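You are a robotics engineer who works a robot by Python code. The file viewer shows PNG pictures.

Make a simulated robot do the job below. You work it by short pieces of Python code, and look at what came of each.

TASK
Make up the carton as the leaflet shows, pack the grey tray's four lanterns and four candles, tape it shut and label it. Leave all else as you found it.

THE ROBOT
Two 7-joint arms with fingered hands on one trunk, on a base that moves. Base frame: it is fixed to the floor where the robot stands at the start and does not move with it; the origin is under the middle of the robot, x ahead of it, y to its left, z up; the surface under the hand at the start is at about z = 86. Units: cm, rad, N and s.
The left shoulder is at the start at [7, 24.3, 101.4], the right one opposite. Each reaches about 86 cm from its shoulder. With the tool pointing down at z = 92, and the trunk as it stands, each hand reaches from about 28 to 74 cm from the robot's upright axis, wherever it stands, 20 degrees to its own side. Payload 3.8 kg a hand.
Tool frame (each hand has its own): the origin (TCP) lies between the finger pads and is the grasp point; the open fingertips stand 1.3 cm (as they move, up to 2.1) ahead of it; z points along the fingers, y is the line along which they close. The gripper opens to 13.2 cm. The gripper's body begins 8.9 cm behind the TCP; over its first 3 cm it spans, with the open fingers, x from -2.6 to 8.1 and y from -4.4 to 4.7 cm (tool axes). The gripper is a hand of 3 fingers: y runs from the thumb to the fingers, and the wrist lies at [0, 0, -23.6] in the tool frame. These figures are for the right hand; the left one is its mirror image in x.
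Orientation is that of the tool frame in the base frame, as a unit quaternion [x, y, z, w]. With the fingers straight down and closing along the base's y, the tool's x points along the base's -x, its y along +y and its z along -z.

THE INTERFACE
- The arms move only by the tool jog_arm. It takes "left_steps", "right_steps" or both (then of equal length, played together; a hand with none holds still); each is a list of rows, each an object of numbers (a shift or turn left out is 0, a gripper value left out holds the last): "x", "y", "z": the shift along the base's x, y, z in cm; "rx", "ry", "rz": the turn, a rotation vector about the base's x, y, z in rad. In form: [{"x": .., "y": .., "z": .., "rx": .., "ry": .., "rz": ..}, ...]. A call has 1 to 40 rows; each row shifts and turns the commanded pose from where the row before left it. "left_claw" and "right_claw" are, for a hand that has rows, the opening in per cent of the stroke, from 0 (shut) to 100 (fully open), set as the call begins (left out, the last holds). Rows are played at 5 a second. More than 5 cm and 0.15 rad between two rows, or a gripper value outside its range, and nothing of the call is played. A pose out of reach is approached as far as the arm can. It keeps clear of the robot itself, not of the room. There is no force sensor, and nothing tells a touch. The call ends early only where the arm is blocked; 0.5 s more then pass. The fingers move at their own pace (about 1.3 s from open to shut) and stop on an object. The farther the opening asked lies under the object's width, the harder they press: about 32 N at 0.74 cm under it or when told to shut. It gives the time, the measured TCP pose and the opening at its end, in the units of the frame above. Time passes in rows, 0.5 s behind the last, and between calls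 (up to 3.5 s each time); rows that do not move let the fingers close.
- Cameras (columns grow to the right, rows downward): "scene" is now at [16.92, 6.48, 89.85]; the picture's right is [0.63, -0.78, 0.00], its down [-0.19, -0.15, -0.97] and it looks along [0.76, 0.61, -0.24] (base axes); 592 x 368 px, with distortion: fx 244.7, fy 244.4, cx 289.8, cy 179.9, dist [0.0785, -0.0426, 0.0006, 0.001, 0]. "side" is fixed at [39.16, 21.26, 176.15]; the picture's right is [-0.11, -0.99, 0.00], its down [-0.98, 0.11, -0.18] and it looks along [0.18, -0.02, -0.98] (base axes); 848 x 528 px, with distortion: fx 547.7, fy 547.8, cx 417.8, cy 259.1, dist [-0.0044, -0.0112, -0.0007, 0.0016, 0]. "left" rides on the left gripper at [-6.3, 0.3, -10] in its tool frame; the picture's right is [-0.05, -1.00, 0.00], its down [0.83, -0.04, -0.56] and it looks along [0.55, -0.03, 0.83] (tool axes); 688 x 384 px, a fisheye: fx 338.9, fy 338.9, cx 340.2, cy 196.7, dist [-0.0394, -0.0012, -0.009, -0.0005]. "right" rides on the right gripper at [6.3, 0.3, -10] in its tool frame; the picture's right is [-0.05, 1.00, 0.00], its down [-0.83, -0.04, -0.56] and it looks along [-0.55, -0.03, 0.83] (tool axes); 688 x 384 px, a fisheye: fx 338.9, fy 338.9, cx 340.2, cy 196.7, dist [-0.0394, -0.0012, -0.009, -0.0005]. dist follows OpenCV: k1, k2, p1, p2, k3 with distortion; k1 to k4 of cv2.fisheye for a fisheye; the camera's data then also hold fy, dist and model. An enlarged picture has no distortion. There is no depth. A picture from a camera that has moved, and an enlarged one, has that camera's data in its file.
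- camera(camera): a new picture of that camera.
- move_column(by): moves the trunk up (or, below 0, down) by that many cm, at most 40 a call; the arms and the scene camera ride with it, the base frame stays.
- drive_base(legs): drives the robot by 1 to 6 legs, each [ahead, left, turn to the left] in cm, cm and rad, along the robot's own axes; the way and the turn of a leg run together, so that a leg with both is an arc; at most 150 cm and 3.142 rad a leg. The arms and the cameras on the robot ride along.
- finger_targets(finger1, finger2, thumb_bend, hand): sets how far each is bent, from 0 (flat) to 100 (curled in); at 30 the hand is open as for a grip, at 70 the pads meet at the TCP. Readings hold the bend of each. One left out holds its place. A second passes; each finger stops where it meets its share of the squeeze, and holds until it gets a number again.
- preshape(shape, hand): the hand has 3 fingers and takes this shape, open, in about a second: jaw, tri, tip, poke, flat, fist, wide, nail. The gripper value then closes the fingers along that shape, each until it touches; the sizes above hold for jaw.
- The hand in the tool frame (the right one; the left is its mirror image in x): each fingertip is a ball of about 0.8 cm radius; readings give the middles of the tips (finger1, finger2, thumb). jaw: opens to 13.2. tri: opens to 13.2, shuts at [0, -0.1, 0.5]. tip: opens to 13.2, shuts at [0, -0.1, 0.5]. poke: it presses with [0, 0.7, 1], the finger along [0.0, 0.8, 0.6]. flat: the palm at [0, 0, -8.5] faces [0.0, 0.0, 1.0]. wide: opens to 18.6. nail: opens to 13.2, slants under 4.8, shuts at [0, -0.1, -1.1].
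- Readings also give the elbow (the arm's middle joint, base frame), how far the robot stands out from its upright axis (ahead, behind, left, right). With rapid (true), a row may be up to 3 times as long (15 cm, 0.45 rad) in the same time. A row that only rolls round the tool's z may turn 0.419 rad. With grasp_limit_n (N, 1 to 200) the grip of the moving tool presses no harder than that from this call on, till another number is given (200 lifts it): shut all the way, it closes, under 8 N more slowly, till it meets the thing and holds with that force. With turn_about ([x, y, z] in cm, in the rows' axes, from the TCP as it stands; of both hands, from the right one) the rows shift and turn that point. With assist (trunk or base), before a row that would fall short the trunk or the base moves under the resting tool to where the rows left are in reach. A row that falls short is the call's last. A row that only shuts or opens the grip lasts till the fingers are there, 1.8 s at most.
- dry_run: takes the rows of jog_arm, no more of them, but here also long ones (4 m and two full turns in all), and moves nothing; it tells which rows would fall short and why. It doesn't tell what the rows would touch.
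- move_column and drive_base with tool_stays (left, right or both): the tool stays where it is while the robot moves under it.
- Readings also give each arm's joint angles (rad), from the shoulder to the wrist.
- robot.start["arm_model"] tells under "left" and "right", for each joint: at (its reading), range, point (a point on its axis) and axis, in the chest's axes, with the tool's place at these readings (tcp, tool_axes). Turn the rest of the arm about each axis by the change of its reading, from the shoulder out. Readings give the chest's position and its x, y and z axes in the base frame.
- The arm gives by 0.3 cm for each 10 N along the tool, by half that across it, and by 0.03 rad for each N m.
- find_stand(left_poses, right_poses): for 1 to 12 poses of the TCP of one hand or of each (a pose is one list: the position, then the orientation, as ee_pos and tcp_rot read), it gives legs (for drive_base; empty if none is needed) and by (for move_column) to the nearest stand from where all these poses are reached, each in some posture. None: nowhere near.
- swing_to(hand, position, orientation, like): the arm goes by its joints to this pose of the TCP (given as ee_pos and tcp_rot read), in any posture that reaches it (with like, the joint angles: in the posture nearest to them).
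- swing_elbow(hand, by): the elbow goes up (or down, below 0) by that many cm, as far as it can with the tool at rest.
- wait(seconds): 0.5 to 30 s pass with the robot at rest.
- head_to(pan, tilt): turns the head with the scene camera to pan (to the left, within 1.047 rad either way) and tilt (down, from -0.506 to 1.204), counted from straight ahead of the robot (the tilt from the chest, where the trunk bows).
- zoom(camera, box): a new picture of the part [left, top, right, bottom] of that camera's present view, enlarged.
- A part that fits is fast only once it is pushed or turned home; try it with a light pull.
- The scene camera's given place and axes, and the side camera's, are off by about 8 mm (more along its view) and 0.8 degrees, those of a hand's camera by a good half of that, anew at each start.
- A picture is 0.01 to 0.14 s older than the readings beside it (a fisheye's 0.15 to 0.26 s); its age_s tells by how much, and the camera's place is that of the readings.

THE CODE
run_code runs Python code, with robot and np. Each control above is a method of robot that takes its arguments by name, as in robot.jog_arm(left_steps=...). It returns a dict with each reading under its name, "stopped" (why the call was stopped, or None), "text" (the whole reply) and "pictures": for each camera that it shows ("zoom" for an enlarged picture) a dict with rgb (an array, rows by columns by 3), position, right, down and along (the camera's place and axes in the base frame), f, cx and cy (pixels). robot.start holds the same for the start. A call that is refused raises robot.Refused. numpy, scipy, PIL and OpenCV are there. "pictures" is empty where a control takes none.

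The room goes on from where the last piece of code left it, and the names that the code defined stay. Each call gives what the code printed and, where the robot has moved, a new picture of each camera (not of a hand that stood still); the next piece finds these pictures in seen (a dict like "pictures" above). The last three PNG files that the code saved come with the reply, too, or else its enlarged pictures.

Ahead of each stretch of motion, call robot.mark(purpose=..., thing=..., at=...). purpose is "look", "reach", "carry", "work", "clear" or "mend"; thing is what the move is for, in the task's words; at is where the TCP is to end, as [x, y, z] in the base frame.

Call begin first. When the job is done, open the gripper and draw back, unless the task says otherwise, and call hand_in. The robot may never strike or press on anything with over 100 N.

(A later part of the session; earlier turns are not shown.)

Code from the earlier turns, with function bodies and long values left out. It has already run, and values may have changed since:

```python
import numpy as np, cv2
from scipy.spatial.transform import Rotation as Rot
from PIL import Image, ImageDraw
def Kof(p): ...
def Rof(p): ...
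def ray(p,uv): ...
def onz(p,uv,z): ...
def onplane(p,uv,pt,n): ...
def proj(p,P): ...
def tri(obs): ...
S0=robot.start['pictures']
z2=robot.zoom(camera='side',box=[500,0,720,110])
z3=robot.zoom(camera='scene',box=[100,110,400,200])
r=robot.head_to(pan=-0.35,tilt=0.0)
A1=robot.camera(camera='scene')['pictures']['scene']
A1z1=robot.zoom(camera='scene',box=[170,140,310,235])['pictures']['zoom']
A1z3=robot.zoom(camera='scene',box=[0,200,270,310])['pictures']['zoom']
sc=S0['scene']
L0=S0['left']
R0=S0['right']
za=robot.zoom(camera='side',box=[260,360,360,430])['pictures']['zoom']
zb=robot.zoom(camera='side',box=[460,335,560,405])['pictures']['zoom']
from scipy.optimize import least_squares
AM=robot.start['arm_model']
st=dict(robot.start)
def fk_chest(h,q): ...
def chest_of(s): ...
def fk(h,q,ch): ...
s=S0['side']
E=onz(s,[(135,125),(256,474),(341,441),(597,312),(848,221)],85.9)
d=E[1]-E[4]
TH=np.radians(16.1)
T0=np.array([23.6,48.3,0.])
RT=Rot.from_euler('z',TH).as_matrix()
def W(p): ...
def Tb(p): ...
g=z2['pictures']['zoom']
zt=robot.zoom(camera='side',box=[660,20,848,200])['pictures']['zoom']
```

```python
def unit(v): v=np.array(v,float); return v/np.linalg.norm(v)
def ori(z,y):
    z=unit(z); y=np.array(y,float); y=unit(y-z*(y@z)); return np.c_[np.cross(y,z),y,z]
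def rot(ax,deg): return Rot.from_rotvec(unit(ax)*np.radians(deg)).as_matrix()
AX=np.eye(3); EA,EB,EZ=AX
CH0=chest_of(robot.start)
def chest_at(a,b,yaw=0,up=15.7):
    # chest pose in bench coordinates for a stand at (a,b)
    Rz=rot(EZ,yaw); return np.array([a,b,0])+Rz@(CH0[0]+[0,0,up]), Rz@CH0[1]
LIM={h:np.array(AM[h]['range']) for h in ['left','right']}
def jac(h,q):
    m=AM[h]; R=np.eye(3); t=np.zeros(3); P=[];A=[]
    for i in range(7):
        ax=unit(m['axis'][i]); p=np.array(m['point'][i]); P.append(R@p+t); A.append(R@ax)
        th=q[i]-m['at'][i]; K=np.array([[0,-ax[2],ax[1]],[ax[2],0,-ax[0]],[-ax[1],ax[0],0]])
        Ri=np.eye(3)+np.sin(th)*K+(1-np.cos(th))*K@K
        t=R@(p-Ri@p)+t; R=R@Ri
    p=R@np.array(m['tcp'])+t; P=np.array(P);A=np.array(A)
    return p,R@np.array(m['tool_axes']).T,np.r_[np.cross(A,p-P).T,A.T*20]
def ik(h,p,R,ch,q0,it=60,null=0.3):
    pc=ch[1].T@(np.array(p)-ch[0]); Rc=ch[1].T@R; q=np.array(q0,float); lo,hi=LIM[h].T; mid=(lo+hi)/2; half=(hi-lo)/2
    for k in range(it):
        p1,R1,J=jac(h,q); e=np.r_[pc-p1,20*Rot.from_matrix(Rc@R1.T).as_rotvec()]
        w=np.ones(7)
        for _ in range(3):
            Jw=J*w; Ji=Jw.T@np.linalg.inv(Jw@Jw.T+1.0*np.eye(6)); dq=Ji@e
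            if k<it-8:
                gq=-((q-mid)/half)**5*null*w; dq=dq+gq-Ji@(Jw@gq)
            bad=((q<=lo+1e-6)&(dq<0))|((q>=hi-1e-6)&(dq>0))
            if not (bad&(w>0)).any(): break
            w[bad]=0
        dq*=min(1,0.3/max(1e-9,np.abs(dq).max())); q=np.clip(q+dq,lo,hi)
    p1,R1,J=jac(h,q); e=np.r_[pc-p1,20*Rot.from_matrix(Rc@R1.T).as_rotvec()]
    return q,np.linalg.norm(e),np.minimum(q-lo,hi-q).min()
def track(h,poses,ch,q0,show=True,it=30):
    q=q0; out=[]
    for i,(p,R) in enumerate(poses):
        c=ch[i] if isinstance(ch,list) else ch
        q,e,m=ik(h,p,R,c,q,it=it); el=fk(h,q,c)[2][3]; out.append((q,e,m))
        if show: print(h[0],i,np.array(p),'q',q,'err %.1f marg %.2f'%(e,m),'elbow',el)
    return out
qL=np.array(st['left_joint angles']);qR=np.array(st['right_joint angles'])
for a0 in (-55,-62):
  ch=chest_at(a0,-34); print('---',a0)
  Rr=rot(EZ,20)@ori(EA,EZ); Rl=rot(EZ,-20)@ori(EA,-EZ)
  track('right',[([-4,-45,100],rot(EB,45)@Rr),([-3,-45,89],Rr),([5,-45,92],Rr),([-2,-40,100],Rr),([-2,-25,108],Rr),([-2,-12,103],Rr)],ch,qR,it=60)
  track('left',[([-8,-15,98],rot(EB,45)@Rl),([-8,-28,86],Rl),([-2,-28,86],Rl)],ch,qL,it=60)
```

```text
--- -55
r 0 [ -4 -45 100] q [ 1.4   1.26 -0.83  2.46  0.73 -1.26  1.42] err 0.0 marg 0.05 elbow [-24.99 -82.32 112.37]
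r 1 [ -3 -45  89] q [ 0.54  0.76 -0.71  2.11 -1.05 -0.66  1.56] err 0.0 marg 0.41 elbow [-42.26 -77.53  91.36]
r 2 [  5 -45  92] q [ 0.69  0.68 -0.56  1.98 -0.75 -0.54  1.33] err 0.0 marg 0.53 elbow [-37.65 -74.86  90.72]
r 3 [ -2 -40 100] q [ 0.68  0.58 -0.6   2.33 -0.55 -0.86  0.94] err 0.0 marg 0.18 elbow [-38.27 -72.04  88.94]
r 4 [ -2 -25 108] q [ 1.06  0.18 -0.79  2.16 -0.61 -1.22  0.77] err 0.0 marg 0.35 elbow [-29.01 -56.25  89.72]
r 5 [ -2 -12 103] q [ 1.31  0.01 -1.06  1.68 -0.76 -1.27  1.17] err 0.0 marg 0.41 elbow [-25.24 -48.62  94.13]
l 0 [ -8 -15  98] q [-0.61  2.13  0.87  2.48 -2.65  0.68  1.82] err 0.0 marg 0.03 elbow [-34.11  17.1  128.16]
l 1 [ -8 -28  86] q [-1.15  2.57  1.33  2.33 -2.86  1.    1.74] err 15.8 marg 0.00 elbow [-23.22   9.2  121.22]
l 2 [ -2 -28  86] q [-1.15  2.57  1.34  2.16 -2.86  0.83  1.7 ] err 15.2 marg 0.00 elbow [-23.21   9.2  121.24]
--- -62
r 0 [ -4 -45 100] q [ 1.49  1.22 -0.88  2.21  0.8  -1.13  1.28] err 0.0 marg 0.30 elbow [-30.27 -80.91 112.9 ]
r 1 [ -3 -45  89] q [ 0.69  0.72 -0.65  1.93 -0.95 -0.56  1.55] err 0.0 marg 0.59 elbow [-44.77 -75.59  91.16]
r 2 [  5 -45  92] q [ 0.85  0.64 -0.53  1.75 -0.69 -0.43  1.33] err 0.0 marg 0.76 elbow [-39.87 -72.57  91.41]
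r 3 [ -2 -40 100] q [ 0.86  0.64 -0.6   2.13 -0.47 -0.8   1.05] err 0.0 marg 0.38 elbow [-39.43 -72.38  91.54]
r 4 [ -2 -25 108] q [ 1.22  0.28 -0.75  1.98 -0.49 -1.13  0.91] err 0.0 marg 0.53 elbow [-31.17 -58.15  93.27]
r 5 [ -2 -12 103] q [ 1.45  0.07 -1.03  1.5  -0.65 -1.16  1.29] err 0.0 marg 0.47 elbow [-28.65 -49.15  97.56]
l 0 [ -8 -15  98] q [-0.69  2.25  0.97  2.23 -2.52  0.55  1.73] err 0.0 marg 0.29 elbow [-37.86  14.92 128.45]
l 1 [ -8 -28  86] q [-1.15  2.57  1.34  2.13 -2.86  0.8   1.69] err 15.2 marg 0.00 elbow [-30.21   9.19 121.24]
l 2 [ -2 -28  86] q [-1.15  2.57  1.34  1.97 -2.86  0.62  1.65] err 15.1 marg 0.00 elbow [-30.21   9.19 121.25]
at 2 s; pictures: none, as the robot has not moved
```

```python
from scipy.spatial.transform import Slerp
def interp(poses,dp=3,da=0.15):
    out=[poses[0]]
    for (p0,R0_),(p1,R1) in zip(poses[:-1],poses[1:]):
        p0=np.array(p0,float);p1=np.array(p1,float); rv=Rot.from_matrix(R1@R0_.T).as_rotvec()
        n=int(max(1,np.ceil(np.linalg.norm(p1-p0)/dp),np.ceil(np.linalg.norm(rv)/da)))
        for k in range(1,n+1): out.append((p0+(p1-p0)*k/n,Rot.from_rotvec(rv*k/n).as_matrix()@R0_))
    return out
def tr(h,poses,ch,q0):
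    q=np.array(q0)
    for A,B in zip(poses[:-1],poses[1:]):
        o=track(h,interp([A,B])[1:],ch,q,show=False,it=14); q=o[-1][0]
        print(h[0],np.array(B[0],float),'q',q,'maxerr %.1f minmarg %.2f'%(max(x[1] for x in o),min(x[2] for x in o)),'elbow',fk(h,q,ch)[2][3])
    return q
def multi(h,p,R,ch,n=25,seed=0):
    rg=np.random.default_rng(seed); S=[]
    for k in range(n):
        q,e,m=ik(h,p,R,ch,rg.uniform(*LIM[h].T),it=70)
        if e<0.3 and all(np.abs(q-x[0]).max()>0.6 for x in S): S.append((q,m))
    for q,m in sorted(S,key=lambda x:-x[1]): print('  ',h[0],q,'marg %.2f'%m,'elbow',fk(h,q,ch)[2][3])
    return S
ch=chest_at(-60,-34)
Rl=rot(EZ,-20)@ori(EA,-EZ)
multi('left',[-4,-28,86],Rl,ch); print()
multi('left',[-4,-28,86],rot(EZ,-20)@ori(EA,EZ),ch); print()
multi('right',[-3,-45,88],Rr,ch); print()
p,R,_=fk('left',qL,ch)
tr('left',[(p,R),([-12,-5,100],ori([1,-.3,-.7],EB)),([-8,-25,88],Rl),([-2,-28,86],Rl)],ch,qL)
p,R,_=fk('right',qR,ch);print(p)
tr('right',[(p,R),([-6,-45,92],Rr),([-2,-45,87],Rr)],ch,qR)
```

```text
l [ 0.58  0.48 -0.61  1.88  2.04  0.49  1.45] marg 0.64 elbow [-47.02   1.54  87.05]
   l [ 0.61  0.52 -0.65  1.88 -1.1  -0.54 -1.65] marg 0.64 elbow [-46.03   2.42  87.58]
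   l [ 0.37 -0.15 -0.07  1.86  0.9  -0.26  2.06] marg 0.25 elbow [-55.82 -15.76  85.33]
   l [ 0.37 -0.17 -0.05  1.86 -2.21  0.27 -1.13] marg 0.23 elbow [-55.88 -16.27  85.44]

   l [ 0.68  0.6  -0.76  1.88  2.03  0.64 -1.55] marg 0.63 elbow [-43.67   4.18  88.96]
   l [ 0.9   0.77 -1.08  1.89 -1.06 -0.91  1.79] marg 0.62 elbow [-37.13   6.92  93.4 ]
   l [ 0.39 -0.04 -0.16  1.86  0.55 -0.17 -0.64] marg 0.37 elbow [-55.13 -12.4   84.82]
   l [ 0.37 -0.21 -0.02  1.86 -2.16  0.31  1.92] marg 0.19 elbow [-56.01 -17.42  85.72]

   r [ 0.72  0.81 -0.8   1.96  2.1   0.69 -1.44] marg 0.56 elbow [-41.79 -77.47  92.9 ]
   r [ 0.96  0.96 -1.13  1.97 -1.02 -0.93  1.9 ] marg 0.55 elbow [-36.03 -79.18  97.79]
   r [ 0.4   0.07 -0.09  1.94  0.6  -0.25 -0.57] marg 0.47 elbow [-54.27 -59.24  84.67]
   r [ 0.4  -0.16  0.09  1.94 -2.19  0.43  2.04] marg 0.24 elbow [-54.97 -52.52  85.23]

l [-12.  -5. 100.] q [ 0.02  1.49  0.37  2.51 -2.46  0.81 -0.47] maxerr 0.0 minmarg 0.00 elbow [-51.25  22.42 114.36]
l [ -8. -25.  88.] q [ 0.24 -0.14 -0.06  2.05 -2.25  0.34 -1.05] maxerr 0.0 minmarg 0.00 elbow [-59.97 -14.86  85.91]
l [ -2. -28.  86.] q [ 0.44 -0.16 -0.03  1.81 -2.23  0.27 -1.1 ] maxerr 0.0 minmarg 0.24 elbow [-53.88 -16.24  85.26]
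[-22.94 -29.89 117.63]
r [ -6. -45.  92.] q [ 0.34  0.12 -0.15  2.13  0.26 -0.34 -0.19] maxerr 0.7 minmarg 0.00 elbow [-56.16 -60.99  84.94]
r [ -2. -45.  87.] q [ 0.44  0.18 -0.16  1.88  0.24 -0.17 -0.12] maxerr 0.0 minmarg 0.46 elbow [-52.55 -62.36  84.84]
at 2 s; pictures: none, as the robot has not moved
```

```python
LOG=[]
def upd(r):
    global st
    for k,v in r.items():
        if k not in ('pictures','text'): st[k]=v
    if r.get('stopped'): print('STOPPED:',r['stopped'])
    return r
def pose(h):
    return Tb(st[h+'_ee_pos']), RT.T@Rot.from_quat(st[h+'_tcp_rot']).as_matrix()
def base():
    x,y,t=st['robot x, y, heading']; p=Tb([x,y,0]); return p[0],p[1],np.degrees(t-TH)
def chest():
    c=chest_of(st); return Tb(c[0]),RT.T@c[1]
def show():
    for h in ('left','right'):
        p,R=pose(h); print(h,p,'z',R[:,2],'y',R[:,1],'w',st[h+'_width'],'q',np.array(st[h+'_joint angles']),'elb',Tb(st[h+'_elbow']))
    print('base',np.array(base()),'trunk',st['trunk travel left (down, up)'],'t',st['time_s'])
def leg_to(a,b,yaw):
    a0,b0,y0=base(); d=rot(EZ,-y0)@np.array([a-a0,b-b0,0]); t=np.radians(yaw-y0)
    if abs(t)>1e-4:
        V=np.array([[np.sin(t),-(1-np.cos(t))],[1-np.cos(t),np.sin(t)]])/t; d=np.linalg.solve(V,d[:2])
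    return [float(d[0]),float(d[1]),float(t)]
def mark(purpose,thing,at): robot.mark(purpose=purpose,thing=thing,at=[float(x) for x in W(at)])
def bench(p):
    p=dict(p); p['position']=Tb(p['position'])
    for k in ('right','down','along'): p[k]=RT.T@np.array(p[k],float)
    return p
def cam(c): return bench(robot.camera(camera=c)['pictures'][c])
def zoom(c,box): return bench(robot.zoom(camera=c,box=[float(x) for x in box])['pictures']['zoom'])
upd(r if 'left_ee_pos' in r else robot.start)
mark('reach','carton',[-23,-30,117])
r=upd(robot.move_column(by=15.6))
print(leg_to(-58,-34,0))
r=upd(robot.drive_base(legs=[leg_to(-58,-34,0)]))
r=upd(robot.head_to(pan=0.0,tilt=0.25))
print(r['text']); show()
```

```text
[-22.68734584325646, 2.764929680974806, 0.27899800957108706]
time_s: 7.8
left_ee_pos: [-0.26, 52.08, 111.33]
left_tcp_rot: [-0.142, 0.99, 0.0, -0.001]
left_width: 13.17
left_shape: jaw
left_bend: [30.0, 30.0, 30.0]
left_fingertips: [[-1.22, 7.35, 0.53], [1.24, 7.38, 0.51], [0.02, -7.55, 0.36]]
left_joint angles: [-0.124, 2.231, 0.264, 1.737, -0.939, 1.436, -1.311]
left_elbow: [-29.88, 48.85, 137.22]
right_ee_pos: [11.67, 13.73, 117.37]
right_tcp_rot: [-0.141, 0.99, -0.002, -0.001]
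right_width: 13.19
right_shape: jaw
right_bend: [30.0, 30.0, 30.0]
right_fingertips: [[1.17, 7.43, 0.46], [-1.2, 7.35, 0.52], [0.04, -7.53, 0.34]]
right_joint angles: [1.868, 0.443, -0.857, 1.527, 1.772, -2.011, -0.005]
right_elbow: [16.19, -12.44, 127.67]
trunk travel left (down, up): [-48.1, 0.1]
robot x, y, heading: [-22.69, -0.83, 0.285]
stands out: [44.9, 28.0, 56.9, 30.9]
chest position: [-24.25, -0.9, 118.23]
chest axes: [[0.9526, 0.277, -0.1254], [-0.2792, 0.9602, 0.0], [0.1204, 0.035, 0.9921]]
head pan, tilt: [0.0, 0.248]
left [-21.88  10.25 111.33] z [-0.  0. -1.] y [-0.  1.  0.] w 13.17 q [-0.12  2.23  0.26  1.74 -0.94  1.44 -1.31] elb [-51.23  15.36 137.22]
right [-21.05 -29.91 117.37] z [-0. -0. -1.] y [-0.  1. -0.] w 13.19 q [ 1.87  0.44 -0.86  1.53  1.77 -2.01 -0.01] elb [-23.96 -56.3  127.67]
base [-58.1  -34.37   0.23] trunk [-48.1, 0.1] t 7.8
at 8 s; pictures: scene, right, left, side
```

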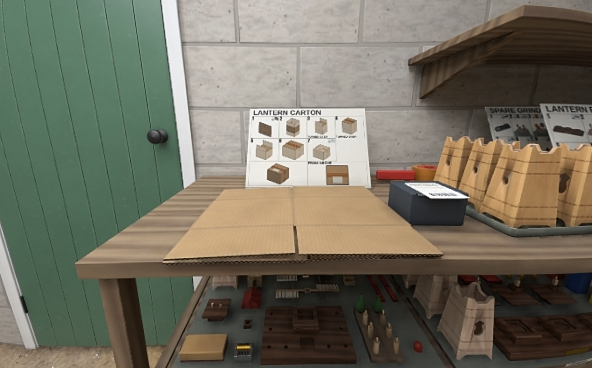

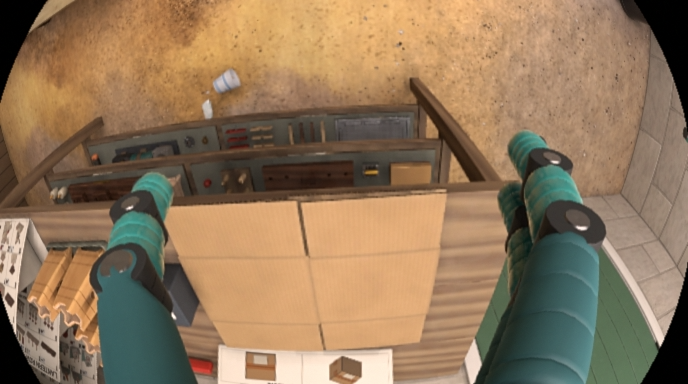

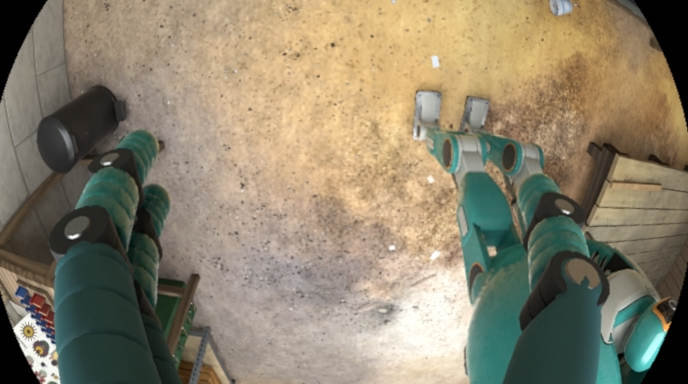

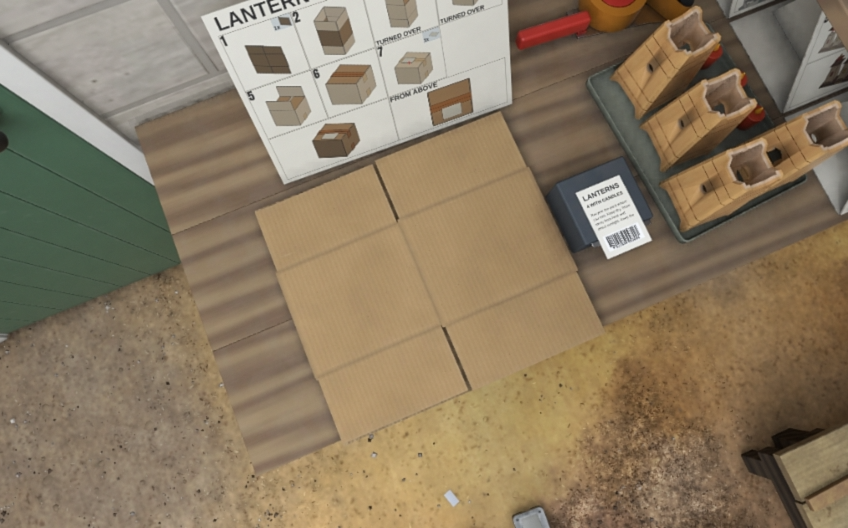

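```python
SZ={'scene':(592,368),'side':(848,528),'left':(688,384),'right':(688,384)}
def zoom_at(c,P,mag=6,pic=None):
    pic=pic or cam(c); uv=proj(pic,P) if len(P)==3 else np.array(P,float); w,h=SZ[c]; bw,bh=w/mag,h/mag
    if c in('left','right'): bw=bh=h/mag*1.4
    x0=np.clip(uv[0]-bw/2,0,w-bw); y0=np.clip(uv[1]-bh/2,0,h-bh)
    return zoom(c,[x0,y0,x0+bw,y0+bh])
def crop(pic,uv,half=70,scale=1.5,label=''):
    im=Image.fromarray(np.asarray(pic['rgb']).astype('uint8')); u,v=int(round(uv[0])),int(round(uv[1]))
    n=int(2*half*scale); t=im.crop((u-half,v-half,u+half,v+half)).resize((n,n),Image.BICUBIC); d=ImageDraw.Draw(t); c=n//2
    for a,b in((8,22),(-22,-8)): d.line([(c+a,c),(c+b,c)],fill=(255,0,0)); d.line([(c,c+a),(c,c+b)],fill=(255,0,0))
    d.text((3,3),label,fill=(255,255,0)); return t,(u,v)
def tiles(ts,name,cols=5):
    n=ts[0].size[0]; im=Image.new('RGB',(n*cols,n*((len(ts)+cols-1)//cols)))
    for i,t in enumerate(ts): im.paste(t,((i%cols)*n,(i//cols)*n))
    im.save(name)
PTS=dict(NL=[0.2,-14.5,86.8],SN=[-0.35,-36.4,87.7],NR=[-0.3,-59.6,87.7],FL=[40.9,-14.4,86.8],FR=[40.7,-59.65,87.7],
 L1=[22.3,-63.15,93],L2=[21.8,-70.8,93],L3=[10.3,-70.85,93],L4=[10.3,-63.2,93],TC=[0,0,85.9],LF=[43.8,-20.5,86],LR=[42.1,-62.5,86],LT=[57.8,-19.9,112.7])
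CR={}
for c in ['side','scene','right']:
    pic=cam(c); ts=[]
    for k,P in PTS.items():
        uv=proj(pic,P)
        if not(0<uv[0]<SZ[c][0] and 0<uv[1]<SZ[c][1]): continue
        z=zoom_at(c,P,mag=4,pic=pic); t,o=crop(z,proj(z,P),half=50,scale=2,label=k); CR[c,k]=(z,o); ts.append(t)
    tiles(ts,f'cal_{c}.png')
    print(c,{a:(b if a!='rgb' else b.shape) for a,b in z.items()})
```

```text
side {'position': array([  7.45, -30.29, 176.15]), 'right': array([-0.38, -0.92,  0.  ]), 'down': array([-0.91,  0.38, -0.18]), 'along': array([ 0.17, -0.07, -0.98]), 'f': 2157.3, 'cx': 1315.9, 'cy': 1027.5, 'age_s': 0.056, 'rgb': (527, 848, 3)}
scene {'position': array([-36.81, -33.96, 109.02]), 'right': array([ 0., -1.,  0.]), 'down': array([-0.25, -0.  , -0.97]), 'along': array([ 0.97,  0.  , -0.25]), 'f': 989.5, 'cx': 444.8, 'cy': 476.0, 'age_s': 0.028, 'rgb': (373, 592, 3)}
right {'position': array([-27.17, -29.52, 127.46]), 'right': array([ 0.05,  1.  , -0.  ]), 'down': array([ 0.83, -0.04,  0.55]), 'along': array([ 0.55, -0.03, -0.83]), 'f': 1197.5, 'cx': 875.9, 'cy': -190.6, 'age_s': 0.222, 'rgb': (688, 688, 3)}
at 8 s; pictures: cal_side.png, cal_scene.png, cal_right.png
```

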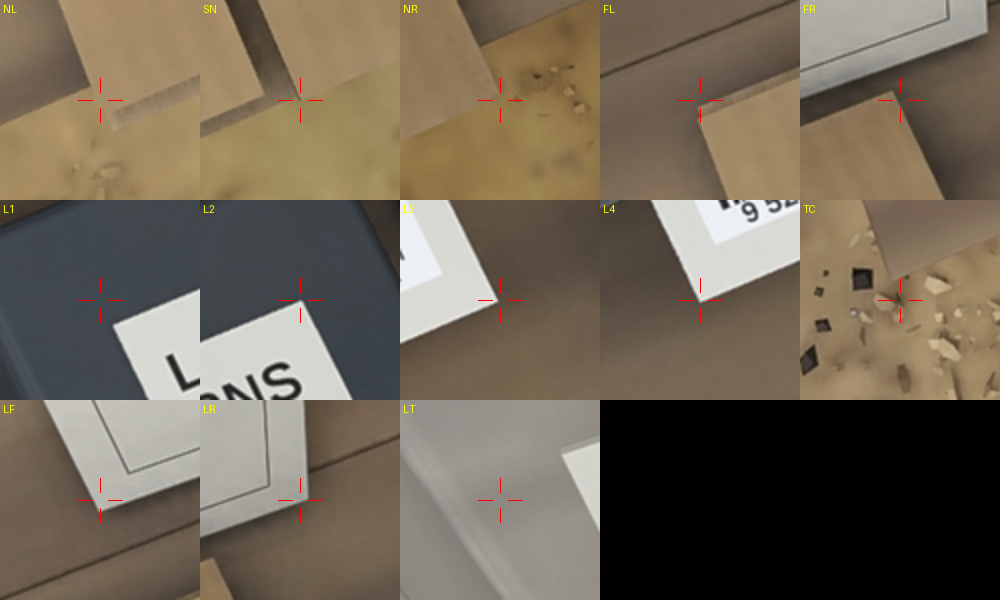

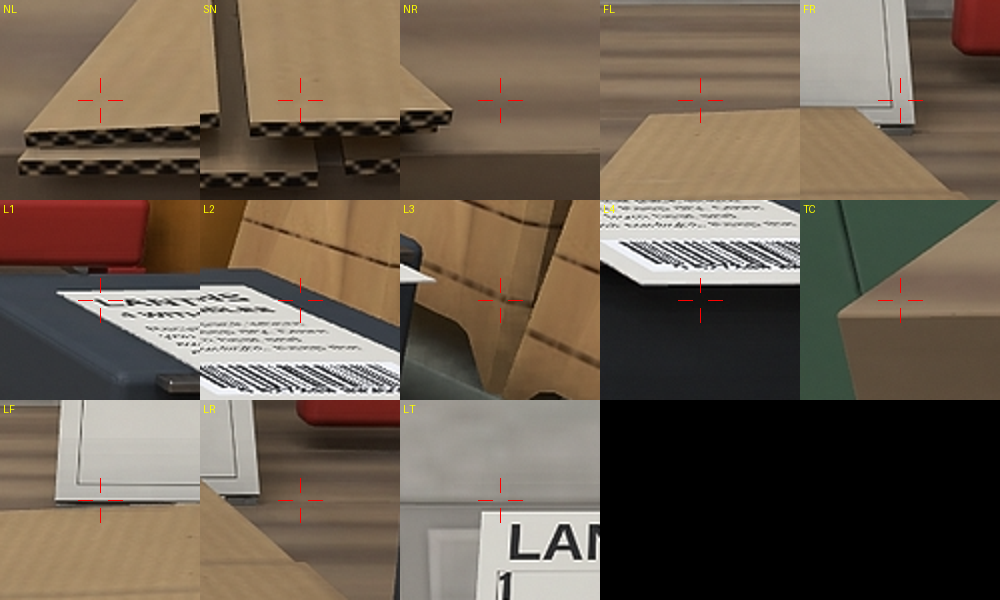

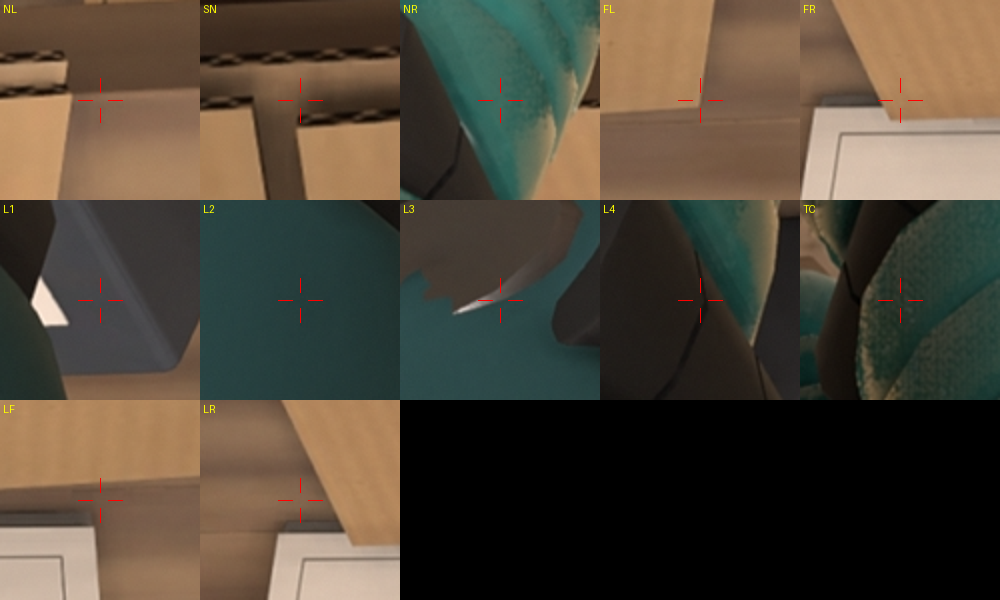

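```python
OBS=[] # (camera name, raw picture in bench frame, uv, point name or xyz, sigma px)
def slim(p): return {k:v for k,v in p.items() if k!='rgb'}
rd={'side':dict(NL=(104,113),SN=(101,100),NR=(100,97),FL=(98,120),FR=(93,91),L1=(113,125),L2=(102,100),L3=(98,101),L4=(100,103),TC=(90,79),LF=(100,111),LR=(108,99),LT=(162,55)),
'scene':dict(NL=(25,131),SN=(50,123),NR=(52,110),FL=(51,115),FR=(57,107),L1=(56,92),L2=(45,86),L3=(36,80),L4=(42,85),TC=(38,116),LF=(54,100),LR=(60,94),LT=(82,112)),
'right':dict(NL=(71,95),SN=(97,127),FL=(99,107),FR=(90,120),L1=(68,124),LF=(95,127),LR=(77,133))}
for c in rd:
    for k,xy in rd[c].items():
        z,o=CR[c,k]; OBS.append((c,slim(z),np.array(o)+(np.array(xy)-100)/2,k,2.0))
z3p=bench(z3['pictures']['zoom'])
OBS+=[('scene',slim(z3p),(52,178),'NL',2),('scene',slim(z3p),(493,187),'SN',2),('scene',slim(bench(S0['scene'])),(51,150),'TC',1.5),('scene',slim(bench(S0['scene'])),(329,33),'LT',1.5),
('scene',slim(bench(A1z3)),(563,143),'NR',2),('scene',slim(bench(A1z1)),(227,129),'L4',3),('scene',slim(bench(A1z1)),(462,132),'L3',3),
('right',slim(bench(S0['right'])),(454,38),'SN',1.5),('right',slim(bench(S0['right'])),(176,138),'NR',1.5),('left',slim(bench(S0['left'])),(286,253),'TC',1.5),('left',slim(bench(S0['left'])),(476,230),'NL',2.5)]
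def tipsW(s,h):
    p=Tb(s[h+'_ee_pos']);R=RT.T@Rot.from_quat(s[h+'_tcp_rot']).as_matrix(); return p+np.array(s[h+'_fingertips'])@R.T
for h,uvs in (('right',[(527,148),(513,197),(153,190)]),('left',[(141,147),(156,198),(538,191)])):
    print(h,proj(bench(S0[h]),tipsW(robot.start,h)))
print('side',proj(bench(za),tipsW(robot.start,'left')[2]),proj(bench(zb),tipsW(robot.start,'right')[:2]))
CAMS=['side','scene','left','right']; COR={c:np.zeros(6) for c in CAMS}
def fix(p,c,d=None):
    d=COR[c] if d is None else d; R=Rof(p); q=dict(p); q['position']=np.array(p['position'])+R@d[:3]; R2=R@Rot.from_rotvec(d[3:]).as_matrix()
    q['right'],q['down'],q['along']=R2.T; return q
def BA(verbose=True):
    names=sorted({o[3] for o in OBS if isinstance(o[3],str)})
    def res(x,tag=False):
        r=[]
        for i,c in enumerate(CAMS):
            sp,sr=(0.7,0.012) if c in('side','scene') else (0.35,0.007); r+=list(x[6*i:6*i+3]/sp)+list(x[6*i+3:6*i+6]/sr)
        for c,p,uv,k,sg in OBS:
            i=CAMS.index(c); P=x[24+3*names.index(k):][:3] if isinstance(k,str) else k
            e=(proj(fix(p,c,x[6*i:6*i+6]),P)-uv)/sg; r+=list(e)
            if tag and np.abs(e).max()>2: print('big',c,k,e)
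        return np.array(r)
    x0=np.r_[np.concatenate([COR[c] for c in CAMS]),np.concatenate([PTS[k] for k in names])]
    o=least_squares(res,x0,loss='soft_l1',x_scale='jac',max_nfev=30); res(o.x,True)
    for i,c in enumerate(CAMS): COR[c]=o.x[6*i:6*i+6]; print(c,COR[c][:3],np.degrees(COR[c][3:]))
    for i,k in enumerate(names):
        PTS[k]=o.x[24+3*i:27+3*i]
        if verbose: print(k,PTS[k])
    print('cost',o.cost)
BA()
```

```text
right [[532.8  144.57]
 [518.64 194.85]
 [158.37 187.32]]
left [[153.51 142.89]
 [164.74 196.11]
 [524.33 189.29]]
side [453.58 248.16] [[290.92 313.67]
 [276.76 178.34]]
big right SN [-9.01 -2.16]
big scene L4 [18.7   0.03]
side [-0.02 -0.1  -0.16] [-0.03  0.25 -0.27]
scene [ 1.17 -0.57  0.17] [0.11 0.55 0.23]
left [-0.   -0.07  0.32] [ 0.07 -0.01  0.02]
right [ 0.17  0.02 -0.1 ] [ 0.17 -0.06  0.13]
FL [ 40.13 -14.59  87.25]
FR [ 40.89 -59.88  87.97]
L1 [ 21.61 -63.23  94.03]
L2 [ 21.68 -70.8   94.05]
L3 [ 10.32 -70.83  94.03]
L4 [ 10.23 -63.24  94.01]
LF [ 42.96 -20.78  87.07]
LR [ 41.72 -62.68  87.01]
LT [ 57.89 -21.22 112.92]
NL [ -0.28 -14.99  87.26]
NR [ -0.31 -60.15  88.06]
SN [ -0.4  -36.82  87.99]
TC [ 0.25 -0.57 86.46]
cost 36.74963329879318
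at 8 s; pictures: none, as the robot has not moved
```

```python
ts=[];TP={}
for h in ['left','right']:
    pic=cam(h)
    for i,P in enumerate(tipsW(st,h)):
        t,o=crop(pic,proj(pic,P),half=33,scale=3,label=f'{h}{i} r={339*0.8/np.linalg.norm(P-pic["position"])*3:.0f}'); ts.append(t); TP[h,i]=(slim(pic),o,P)
for c,k in(('right','SN'),('right','NR'),('right','FR'),('left','NL'),('left','TC'),('scene','TC'),('scene','NL'),('scene','LT'),('scene','SN')):
    pic=bench(S0[c]); t,o=crop(pic,proj(fix(pic,c),PTS[k]),half=33,scale=3,label=c+k); ts.append(t); TP[c,k]=(slim(pic),o,k)
tiles(ts,'cal2.png')
```

```text
at 8 s; pictures: cal2.png
```

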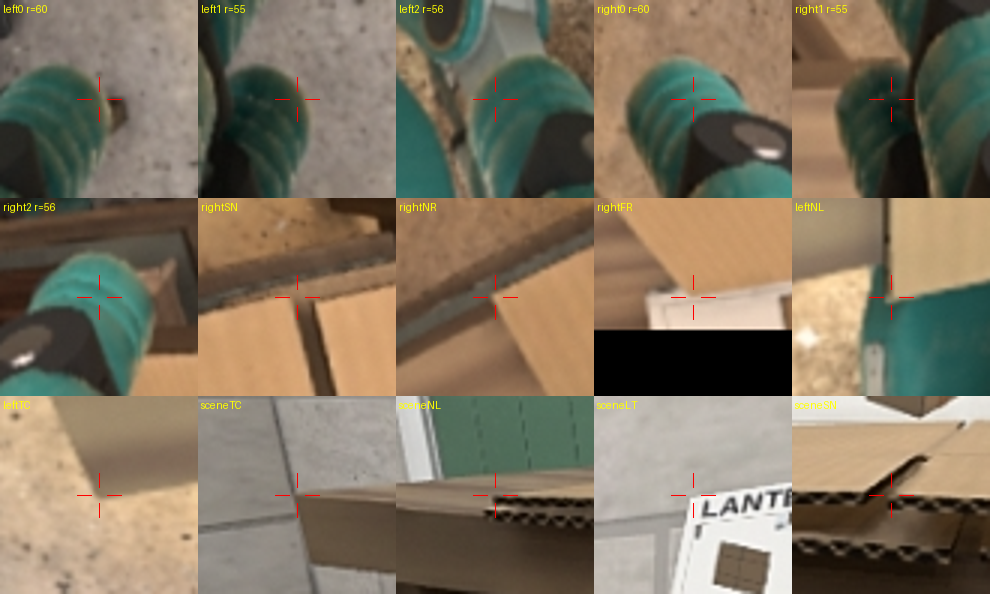

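```python
OBS=[o for o in OBS if not(o[0]=='right' and o[3]=='SN' and o[4]==2.0) and not(o[0]=='scene' and o[3]=='L4' and o[4]==3)]
z,o=CR['right','SN']; OBS.append(('right',slim(z),np.array(o)+(np.array((53,108))-100)/2,'SN',2.0))
for (h,i),xy in {('left',0):(60,114),('left',1):(67,114),('left',2):(124,107),('right',0):(78,107),('right',1):(85,110),('right',2):(92,102)}.items():
    p,o,P=TP[h,i]; OBS.append((h,p,np.array(o)+(np.array(xy)-99)/3,P,3.0))
p,o,k=TP['right','FR']; OBS.append(('right',p,np.array(o)+np.array((0,-1.)),'FR',1.5))
OBS.append(('side',slim(bench(za)),(440,234),tipsW(robot.start,'left')[2],8))
OBS.append(('side',slim(bench(zb)),(272,320),tipsW(robot.start,'right')[0],10))
OBS.append(('side',slim(bench(zb)),(256,186),tipsW(robot.start,'right')[1],10))
def BA(verbose=True):
    names=sorted({o[3] for o in OBS if isinstance(o[3],str)})
    def res(x,tag=False):
        r=[]
        for i,c in enumerate(CAMS):
            sp,sr=(0.6,0.010) if c in('side','scene') else (0.35,0.006); r+=list(x[6*i:6*i+3]/sp/np.array([1,1,2]))+list(x[6*i+3:6*i+6]/sr)
        for c,p,uv,k,sg in OBS:
            i=CAMS.index(c); P=x[24+3*names.index(k):][:3] if isinstance(k,str) else k
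            e=(proj(fix(p,c,x[6*i:6*i+6]),P)-uv)/sg; r+=list(e)
            if tag and np.abs(e).max()>2: print('big',c,k,e)
        return np.array(r)
    x0=np.r_[np.concatenate([COR[c] for c in CAMS]),np.concatenate([PTS[k] for k in names])]
    o=least_squares(res,x0,loss='soft_l1',x_scale='jac',max_nfev=30); res(o.x,True)
    for i,c in enumerate(CAMS): COR[c]=o.x[6*i:6*i+6]; print(c,COR[c][:3],np.degrees(COR[c][3:]))
    for i,k in enumerate(names):
        PTS[k]=o.x[24+3*i:27+3*i]
        if verbose: print(k,PTS[k])
    print('cost',o.cost)
BA()
def C(c): return fix(cam(c),c)
def Z(c,box): return fix(zoom(c,box),c)
def ZA(c,P,mag=4): return fix(zoom_at(c,P,mag,C(c)),c)
e1=ZA('scene',[0,-42,87.5],5); e2=Z('scene',[340,0,592,157]); e3=ZA('scene',[50,-82,90],5)
```

```text
side [-0.13 -0.1  -0.31] [-0.02  0.27 -0.5 ]
scene [ 1.23 -0.28  0.04] [0.22 0.42 0.16]
left [ 0.08 -0.19  0.8 ] [-0.11 -0.14  0.21]
right [ 0.2  -0.06 -0.07] [ 0.17 -0.02 -0.04]
FL [ 40.17 -14.38  87.09]
FR [ 41.13 -59.82  87.78]
L1 [ 21.79 -63.27  93.86]
L2 [ 21.89 -70.89  93.86]
L3 [ 10.48 -70.97  93.82]
L4 [ 10.36 -63.38  93.76]
LF [ 43.03 -20.59  86.91]
LR [ 41.97 -62.63  86.84]
LT [ 57.98 -20.96 112.88]
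NL [ -0.35 -14.91  87.04]
NR [ -0.24 -60.26  87.77]
SN [ -0.48 -36.88  87.75]
TC [ 0.1  -0.47 86.2 ]
cost 9.650681629481749
at 8 s; pictures: 073_zoom.png, 074_zoom.png, 076_zoom.png
```

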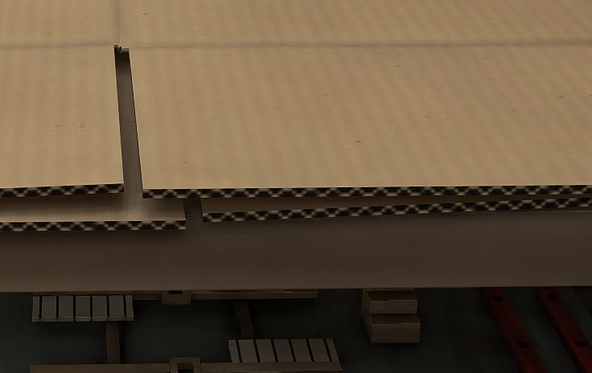

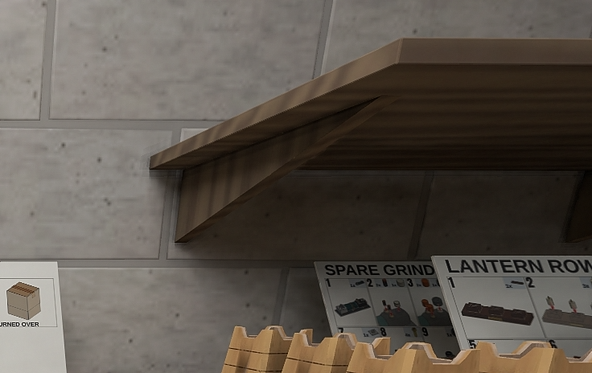

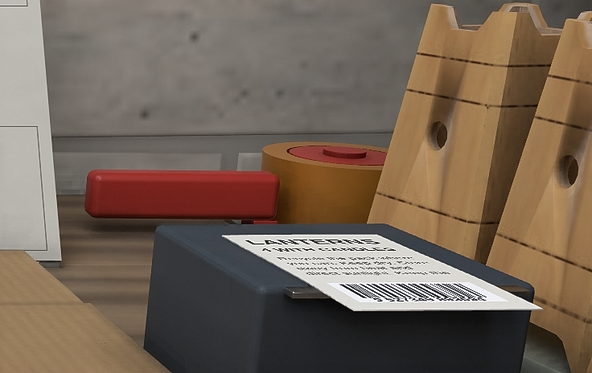

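```python
ZT=86.2
print('shelf',tri([(e2,(401,40)),(fix(bench(zt),'side'),(841,120))]),tri([(e2,(150,169)),(fix(bench(A1),'scene'),(215,78))]))
CH1=chest(); B1=base()
CHL=(rot(EZ,-B1[2])@(CH1[0]-[B1[0],B1[1],0]),rot(EZ,-B1[2])@CH1[1]); print(CHL)
def chest_at(a,b,yaw=0):
    Rz=rot(EZ,yaw); return np.array([a,b,0])+Rz@CHL[0],Rz@CHL[1]
qL=np.array(st['left_joint angles']);qR=np.array(st['right_joint angles'])
Rr=rot(EZ,20)@ori(EA,EZ); Rl=rot(EZ,-20)@ori(EA,EZ)
ch=chest()
q1=tr('right',[pose('right'),([-6,-44,90],Rr),([5,-43,92],Rr),([-2,-38,100],Rr),([-2,-22,108],Rr),([-2,-11,105],Rr),([-2,-22,108],Rr)],ch,qR)
q2=tr('left',[pose('left'),([-14,-20,92],Rl),([-2,-31,86.4],Rl)],ch,qL)
def standposes(cb,ca=15):
    out={'left':[],'right':[]}
    for t in np.linspace(0,90,7):
        Rb=rot(EB,t); zc=ZT+1+20.5*np.sin(np.radians(t))+10.9*np.cos(np.radians(t)); c=np.array([13.5+(ca-13.5)*t/90,cb,zc])
        out['right'].append((c+Rb@[-15.5,4.5,10.75],Rb@Rr)); out['left'].append((c+Rb@[-15.5,-4.5,-10.75],Rb@Rl))
    return out
sp=standposes(-26.5)
for a1,yw in((-32,0),(-34,15)):
    chs=[chest_at(-58+(a1+58)*t,-34+4*t,yw*t) for t in np.linspace(0,1,7)]
    print(a1,yw); track('right',sp['right'],chs,q1,it=40); track('left',sp['left'],chs,q2,it=40)
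```

```text
shelf (array([ 17.31, -79.37, 129.56]), [0.31, 0.31]) (array([ 63.39, -79.52, 128.12]), [0.03, 0.03])
(array([ -1.52,   0.37, 118.23]), array([[ 0.99,  0.  ,  0.13],
       [-0.  ,  1.  , -0.  ],
       [-0.13,  0.  ,  0.99]]))
r [ -6. -44.  90.] q [ 0.36  0.64 -0.79  1.92 -0.95 -0.59  1.55] maxerr 0.0 minmarg 0.16 elbow [-47.2  -75.08  92.1 ]
r [  5. -43.  92.] q [ 0.59  0.52 -0.69  1.59 -0.81 -0.42  1.48] maxerr 0.0 minmarg 0.67 elbow [-39.89 -70.52  93.21]
r [ -2. -38. 100.] q [ 0.62  0.56 -0.79  1.99 -0.53 -0.8   1.19] maxerr 0.0 minmarg 0.53 elbow [-39.13 -71.32  94.15]
r [ -2. -22. 108.] q [ 0.94  0.17 -0.87  1.79 -0.5  -1.08  1.06] maxerr 0.0 minmarg 0.54 elbow [-31.74 -56.85  97.01]
r [ -2. -11. 105.] q [ 1.14 -0.06 -1.05  1.37 -0.6  -1.1   1.35] maxerr 0.0 minmarg 0.34 elbow [-30.44 -48.06 101.07]
r [ -2. -22. 108.] q [ 1.05  0.25 -0.99  1.79 -0.46 -1.16  1.22] maxerr 0.0 minmarg 0.43 elbow [-29.21 -58.49 100.15]
l [-14. -20.  92.] q [-1.15  2.57  1.02  2.38 -2.86  0.95 -1.17] maxerr 14.2 minmarg 0.00 elbow [-36.55   9.8  130.84]
l [ -2.  -31.   86.4] q [-1.15  2.57  1.05  2.18 -2.86  0.63 -1.3 ] maxerr 22.0 minmarg 0.00 elbow [-36.54   9.74 130.91]
-32 0
r 0 [ -2.   -22.   108.85] q [ 1.03  0.24 -0.95  1.81 -0.45 -1.15  1.16] err 0.0 marg 0.64 elbow [-29.65 -57.96  99.52]
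r 1 [  1.56 -22.   117.43] q [ 1.34  0.31 -0.82  1.89  0.11 -1.47  1.11] err 0.0 marg 0.54 elbow [-20.24 -56.62 109.41]
r 2 [  5.95 -22.   123.95] q [ 1.8   0.55 -0.99  1.73  0.79 -1.4   1.35] err 0.0 marg 0.60 elbow [-14.97 -58.59 126.19]
r 3 [ 10.89 -22.   127.96] q [ 2.05  0.6  -1.11  1.43  1.31 -1.31  1.21] err 0.0 marg 0.69 elbow [-13.04 -57.15 133.99]
r 4 [ 16.06 -22.   129.2 ] q [ 2.13  0.51 -1.11  1.04  1.61 -1.42  0.98] err 0.0 marg 0.58 elbow [ -9.5  -52.96 135.7 ]
r 5 [ 21.12 -22.   127.58] q [ 2.16  0.31 -1.04  0.52  1.72 -1.62  0.73] err 0.0 marg 0.38 elbow [ -5.91 -45.84 135.13]
r 6 [ 25.75 -22.   123.2 ] q [ 2.18  0.12 -0.98  0.04  1.73 -1.78  0.52] err 2.0 marg 0.00 elbow [ -3.03 -39.51 133.61]
l 0 [ -2.   -31.    87.35] q [-1.15  2.57  1.06  2.18 -2.86  0.63 -1.29] err 21.4 marg 0.00 elbow [-36.26  10.   130.94]
l 1 [ -4.   -31.    96.66] q [-1.15  2.57  1.14  2.25 -2.86  0.64 -1.16] err 12.0 marg 0.00 elbow [-31.91  10.54 131.13]
l 2 [ -4.8  -31.   105.33] q [-1.15  2.57  1.31  2.37 -2.72  0.8  -1.13] err 5.6 marg 0.00 elbow [-27.6   10.96 131.56]
l 3 [ -4.31 -31.   112.76] q [-1.07  2.57  1.65  2.3  -1.99  1.01 -1.38] err 4.8 marg 0.00 elbow [-24.05  10.87 133.95]
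l 4 [ -2.56 -31.   118.45] q [-0.93  2.57  1.73  2.1  -1.47  1.06 -1.61] err 5.4 marg 0.00 elbow [-21.19  10.76 136.74]
l 5 [  0.35 -31.   122.01] q [-0.87  2.57  1.73  1.89 -1.1   1.14 -1.77] err 7.5 marg 0.00 elbow [-17.59  11.12 137.83]
l 6 [  4.25 -31.   123.2 ] q [-0.89  2.57  1.73  1.72 -0.88  1.21 -1.85] err 10.2 marg 0.00 elbow [-12.91  11.92 137.33]
-34 15
r 0 [ -2.   -22.   108.85] q [ 1.03  0.24 -0.95  1.81 -0.45 -1.15  1.16] err 0.0 marg 0.64 elbow [-29.65 -57.96  99.52]
r 1 [  1.56 -22.   117.43] q [ 1.3   0.33 -0.78  1.91  0.1  -1.49  1.09] err 0.0 marg 0.52 elbow [-19.8  -56.24 108.68]
r 2 [  5.95 -22.   123.95] q [ 1.78  0.64 -0.99  1.78  0.8  -1.44  1.37] err 0.0 marg 0.57 elbow [-13.68 -58.66 126.27]
r 3 [ 10.89 -22.   127.96] q [ 2.03  0.76 -1.15  1.52  1.31 -1.34  1.27] err 0.0 marg 0.67 elbow [-11.36 -57.75 134.42]
r 4 [ 16.06 -22.   129.2 ] q [ 2.1   0.74 -1.19  1.21  1.63 -1.43  1.08] err 0.0 marg 0.58 elbow [ -7.11 -54.54 136.18]
r 5 [ 21.12 -22.   127.58] q [ 2.09  0.68 -1.19  0.89  1.81 -1.58  0.93] err 0.0 marg 0.42 elbow [ -1.86 -50.45 135.51]
r 6 [ 25.75 -22.   123.2 ] q [ 2.02  0.6  -1.17  0.61  1.9  -1.74  0.82] err 0.0 marg 0.26 elbow [  3.84 -46.26 133.05]
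l 0 [ -2.   -31.    87.35] q [-1.15  2.57  1.06  2.18 -2.86  0.63 -1.29] err 21.4 marg 0.00 elbow [-36.26  10.   130.94]
l 1 [ -4.   -31.    96.66] q [-1.15  2.57  1.15  2.23 -2.86  0.58 -1.19] err 13.0 marg 0.00 elbow [-34.18  11.42 131.17]
l 2 [ -4.8  -31.   105.33] q [-1.15  2.57  1.32  2.32 -2.72  0.65 -1.19] err 7.7 marg 0.00 elbow [-32.15  12.68 131.59]
l 3 [ -4.31 -31.   112.76] q [-1.08  2.57  1.62  2.23 -1.97  0.84 -1.51] err 8.4 marg 0.00 elbow [-30.78  13.27 133.85]
l 4 [ -2.56 -31.   118.45] q [-0.88  2.57  1.65  2.03 -1.46  0.85 -1.72] err 11.6 marg 0.00 elbow [-30.46  13.25 137.33]
l 5 [  0.35 -31.   122.01] q [-0.82  2.57  1.65  1.85 -1.1   0.91 -1.9 ] err 15.7 marg 0.00 elbow [-29.09  13.94 138.37]
l 6 [  4.25 -31.   123.2 ] q [-0.84  2.57  1.65  1.72 -0.87  0.97 -1.99] err 20.2 marg 0.00 elbow [-26.85  15.09 138.07]
at 8 s; pictures: none, as the robot has not moved
```

```python
def rowsof(seq):
    out=[]
    for (p0,R0_),(p1,R1) in zip(seq[:-1],seq[1:]):
        d=RT@(np.array(p1,float)-np.array(p0,float)); rv=RT@Rot.from_matrix(R1@R0_.T).as_rotvec()
        out.append(dict(zip(('x','y','z','rx','ry','rz'),[round(float(v),5) for v in np.r_[d,rv]])))
    return out
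def lerp(A,B,t):
    rv=Rot.from_matrix(B[1]@A[1].T).as_rotvec(); return (np.array(A[0],float)*(1-t)+np.array(B[0],float)*t,Rot.from_rotvec(rv*t).as_matrix()@A[1])
def K(L=None,R=None,v=3.5,w=0.12,n=None): return dict(left=L,right=R,v=v,w=w,n=n)
def build(keys,start=None,smooth=0):
    cur={h:(start or {}).get(h) or pose(h) for h in('left','right')}; seq={h:[cur[h]] for h in cur}; used=[h for h in cur if any(k[h] is not None for k in keys)]
    for k in keys:
        tg={}
        for h in cur:
            t=k[h]
            if t is None: tg[h]=cur[h]
            elif len(t)==3: tg[h]=(np.array(t,float),cur[h][1])
            else: tg[h]=(np.array(t[0],float),t[1])
        n=k['n'] or int(max(1,*[np.ceil(max(np.linalg.norm(tg[h][0]-cur[h][0])/k['v'],Rot.from_matrix(tg[h][1]@cur[h][1].T).magnitude()/k['w'])-1e-6) for h in cur]))
        for h in cur: seq[h]+=[lerp(cur[h],tg[h],(i+1)/n) for i in range(n)]
        cur=tg
    for h in used:
        for _ in range(smooth):
            s_=seq[h]; seq[h]=[s_[0]]+[lerp(s_[i],lerp(s_[i-1],s_[i+1],.5),.5) for i in range(1,len(s_)-1)]+[s_[-1]]
    return {h:seq[h] for h in used}
def dry(keys,**kw):
    seq=build(keys,**kw); a={}
    for h in seq:
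        s_=seq[h]
        if len(s_)>41: s_=[s_[i] for i in np.round(np.linspace(0,len(s_)-1,41)).astype(int)]
        a[h+'_steps']=rowsof(s_)
    r=robot.dry_run(**a); print(len(list(seq.values())[0])-1,'rows:',r['text'][:900]); return r
CMD={}
def go(keys,lc=None,rc=None,start=None,smooth=0,quiet=False,**kw):
    seq=build(keys,start,smooth); rows={h:rowsof(seq[h]) for h in seq}; N=len(list(rows.values())[0]); parts=int(np.ceil(N/40)); cut=np.round(np.linspace(0,N,parts+1)).astype(int)
    for i,j in zip(cut[:-1],cut[1:]):
        a={h+'_steps':rows[h][i:j] for h in rows}
        if lc is not None and i==0: a['left_claw']=float(lc)
        if rc is not None and i==0: a['right_claw']=float(rc)
        r=upd(robot.jog_arm(**a,**kw)); LOG.append(r['text'])
        bad=False
        for h in seq:
            p,R=pose(h); e=p-seq[h][j][0]; ea=np.degrees(Rot.from_matrix(R@seq[h][j][1].T).magnitude()); CMD[h]=seq[h][j]
            if not quiet or np.linalg.norm(e)>0.5: print(h,'err',e,'%.1f deg'%ea)
            bad|=np.linalg.norm(e)>2.5
        if r.get('stopped') or bad: print(r['text'][:600]); return False
    return True
def pc(w): return float(np.clip(w/13.2*100,0,100))
Rr=rot(EZ,20)@ori(EA,EZ); Rl=rot(EZ,-20)@ori(EA,EZ)
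r=dry([K(R=([-10,-45,96],rot(EB,20)@Rr)),K(R=([-4,-44,89.5],Rr))])
print({k:v for k,v in r.items() if k not in('text','pictures')})
r=dry([K(L=([-16,-18,94],rot(EB,15)@Rl)),K(L=([-12,-24,89],Rl)),K(L=([-2,-31,86.4],Rl))])
S=multi('left',[-14,-22,90],Rl,chest())
```

```text
18 rows: every row is in reach
right fingertips at the last pose, as now bent (base frame): [[31.7, 6.4, 97.0], [33.1, 4.4, 97.0], [32.4, 5.4, 82.1]]
{'stopped': None, 'every row is in reach': '', 'right fingertips at the last pose, as now bent (base frame)': [[31.7, 6.4, 97.0], [33.1, 4.4, 97.0], [32.4, 5.4, 82.1]]}
25 rows: left hand would fall short: row 10, 11, 12, 13, 14, 15, 16, 17, 18, 21, 22, 23, 24, 25 (row 10: joint 4 at its end (1 is at the shoulder); short by 1.5 cm and 0.105 rad; another posture of the arm reaches the last pose; with assist the robot looks for a place from which the rows are in reach)
left fingertips at the last pose, as now bent (base frame): [[30.7, 16.7, 94.0], [30.9, 19.0, 94.0], [30.7, 17.9, 79.1]]
   l [-0.19  0.08 -0.25  2.11  0.61 -0.26 -0.59] marg 0.40 elbow [-65.3   -7.91  86.56]
   l [-0.02  0.52 -0.57  2.12 -0.92 -0.39  1.25] marg 0.39 elbow [-59.35   5.01  89.19]
   l [ 0.24  0.8  -0.91  2.13  2.06  0.74 -1.49] marg 0.38 elbow [-51.4   11.5   94.22]
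   l [ 0.49  0.93 -1.22  2.14 -1.08 -0.98  1.83] marg 0.37 elbow [-45.12  13.31  98.56]
   l [-0.24 -0.15 -0.11  2.11 -2.17  0.44  2.04] marg 0.25 elbow [-65.96 -14.84  87.1 ]
at 8 s; pictures: scene, side
```

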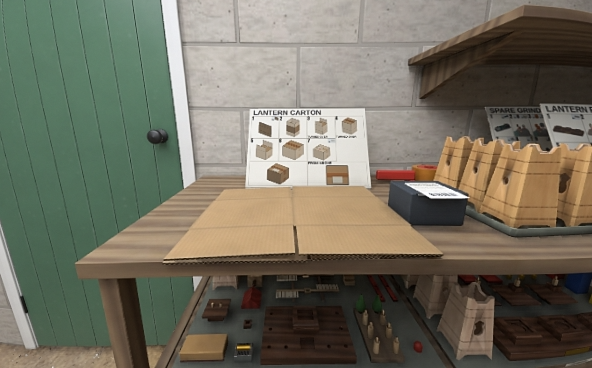

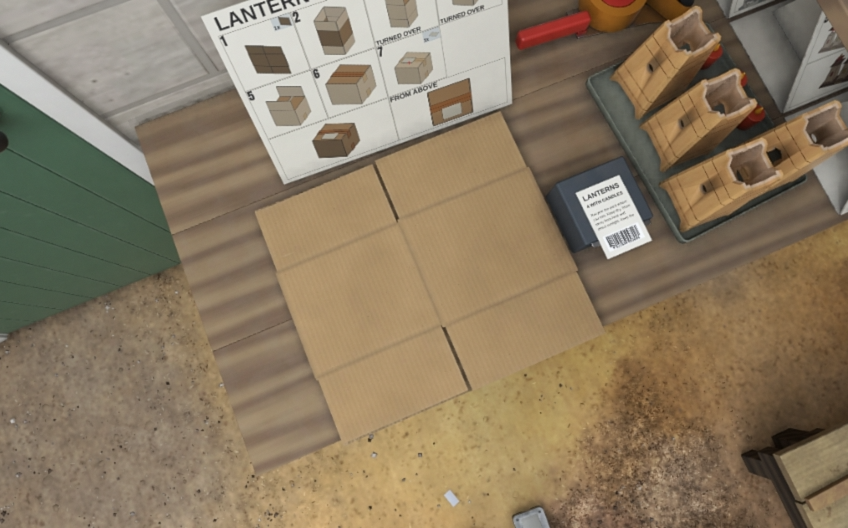

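```python
qg,e,m=ik('left',[-15,-19,91],Rl,chest(),[0.2,0.75,-0.85,2.1,-1.0,-0.7,1.55]); print(qg,e,m)
for t in np.linspace(0,1,9):
    p,R,pts=fk('left',qL+(qg-qL)*t,chest()); print(p,R[:,2],pts[3])
def tcp_for(tip,R,off): return np.array(tip,float)-R@np.array(off,float)
pre=tcp_for([-3,-43,86.6],Rr,[0,-2.85,0.4])
mark('reach','carton',pre)
go([K(R=([-11,-44,97],rot(EB,20)@Rr)),K(R=(pre,Rr),v=2.5)],rc=pc(4),smooth=2)
show(); print(st['right_fingertips'],tipsW(st,'right'))
e1=ZA('scene',[0,-42,87.5],4); e2=ZA('side',[0,-42,87.5],6); e3=ZA('right',[-1,-43,87.2],3)
```

```text
[ 0.01  0.72 -0.62  2.18 -1.02 -0.48  1.49] 7.207363347732868e-14 0.3294631982055045
[-21.79  10.22 111.42] [ 0.  0. -1.] [-51.18  15.42 137.29]
[-19.98   9.64 104.93] [ 0.14 -0.21 -0.97] [-52.59  18.92 132.16]
[-18.35   7.43  99.23] [ 0.29 -0.39 -0.87] [-53.94  21.31 126.41]
[-16.93   3.92  94.68] [ 0.43 -0.53 -0.73] [-55.16  22.48 120.27]
[-15.74  -0.47  91.48] [ 0.57 -0.61 -0.56] [-56.21  22.38 113.99]
[-14.87  -5.31  89.69] [ 0.69 -0.62 -0.37] [-57.06  21.02 107.82]
[-14.41 -10.19  89.18] [ 0.79 -0.57 -0.21] [-57.7   18.46 102.02]
[-14.42 -14.8   89.72] [ 0.88 -0.47 -0.07] [-58.12  14.8   96.83]
[-15. -19.  91.] [ 0.94 -0.34 -0.  ] [-58.35  10.19  92.44]
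right err [0.05 0.1  0.05] 0.4 deg
left [-21.89  10.24 111.36] z [-0.  0. -1.] y [-0.  1.  0.] w 13.17 q [-0.12  2.23  0.26  1.74 -0.94  1.44 -1.31] elb [-51.2   15.61 137.33]
right [ -3.32 -43.04  89.5 ] z [0.94 0.34 0.01] y [-0.01 -0.    1.  ] w 4.07 q [ 0.35  0.51 -0.67  1.8  -0.93 -0.45  1.45] elb [-47.26 -71.33  90.05]
base [-58.1  -34.37   0.23] trunk [-48.1, 0.1] t 12.3
[[1.27, 2.74, 0.5], [-1.18, 2.67, 0.48], [0.07, -2.92, 0.41]] [[ -3.31 -41.68  92.24]
 [ -2.48 -43.98  92.17]
 [ -2.95 -42.82  86.58]]
at 12 s; pictures: scene, right, side, 082_zoom.png, 084_zoom.png, 086_zoom.png
```

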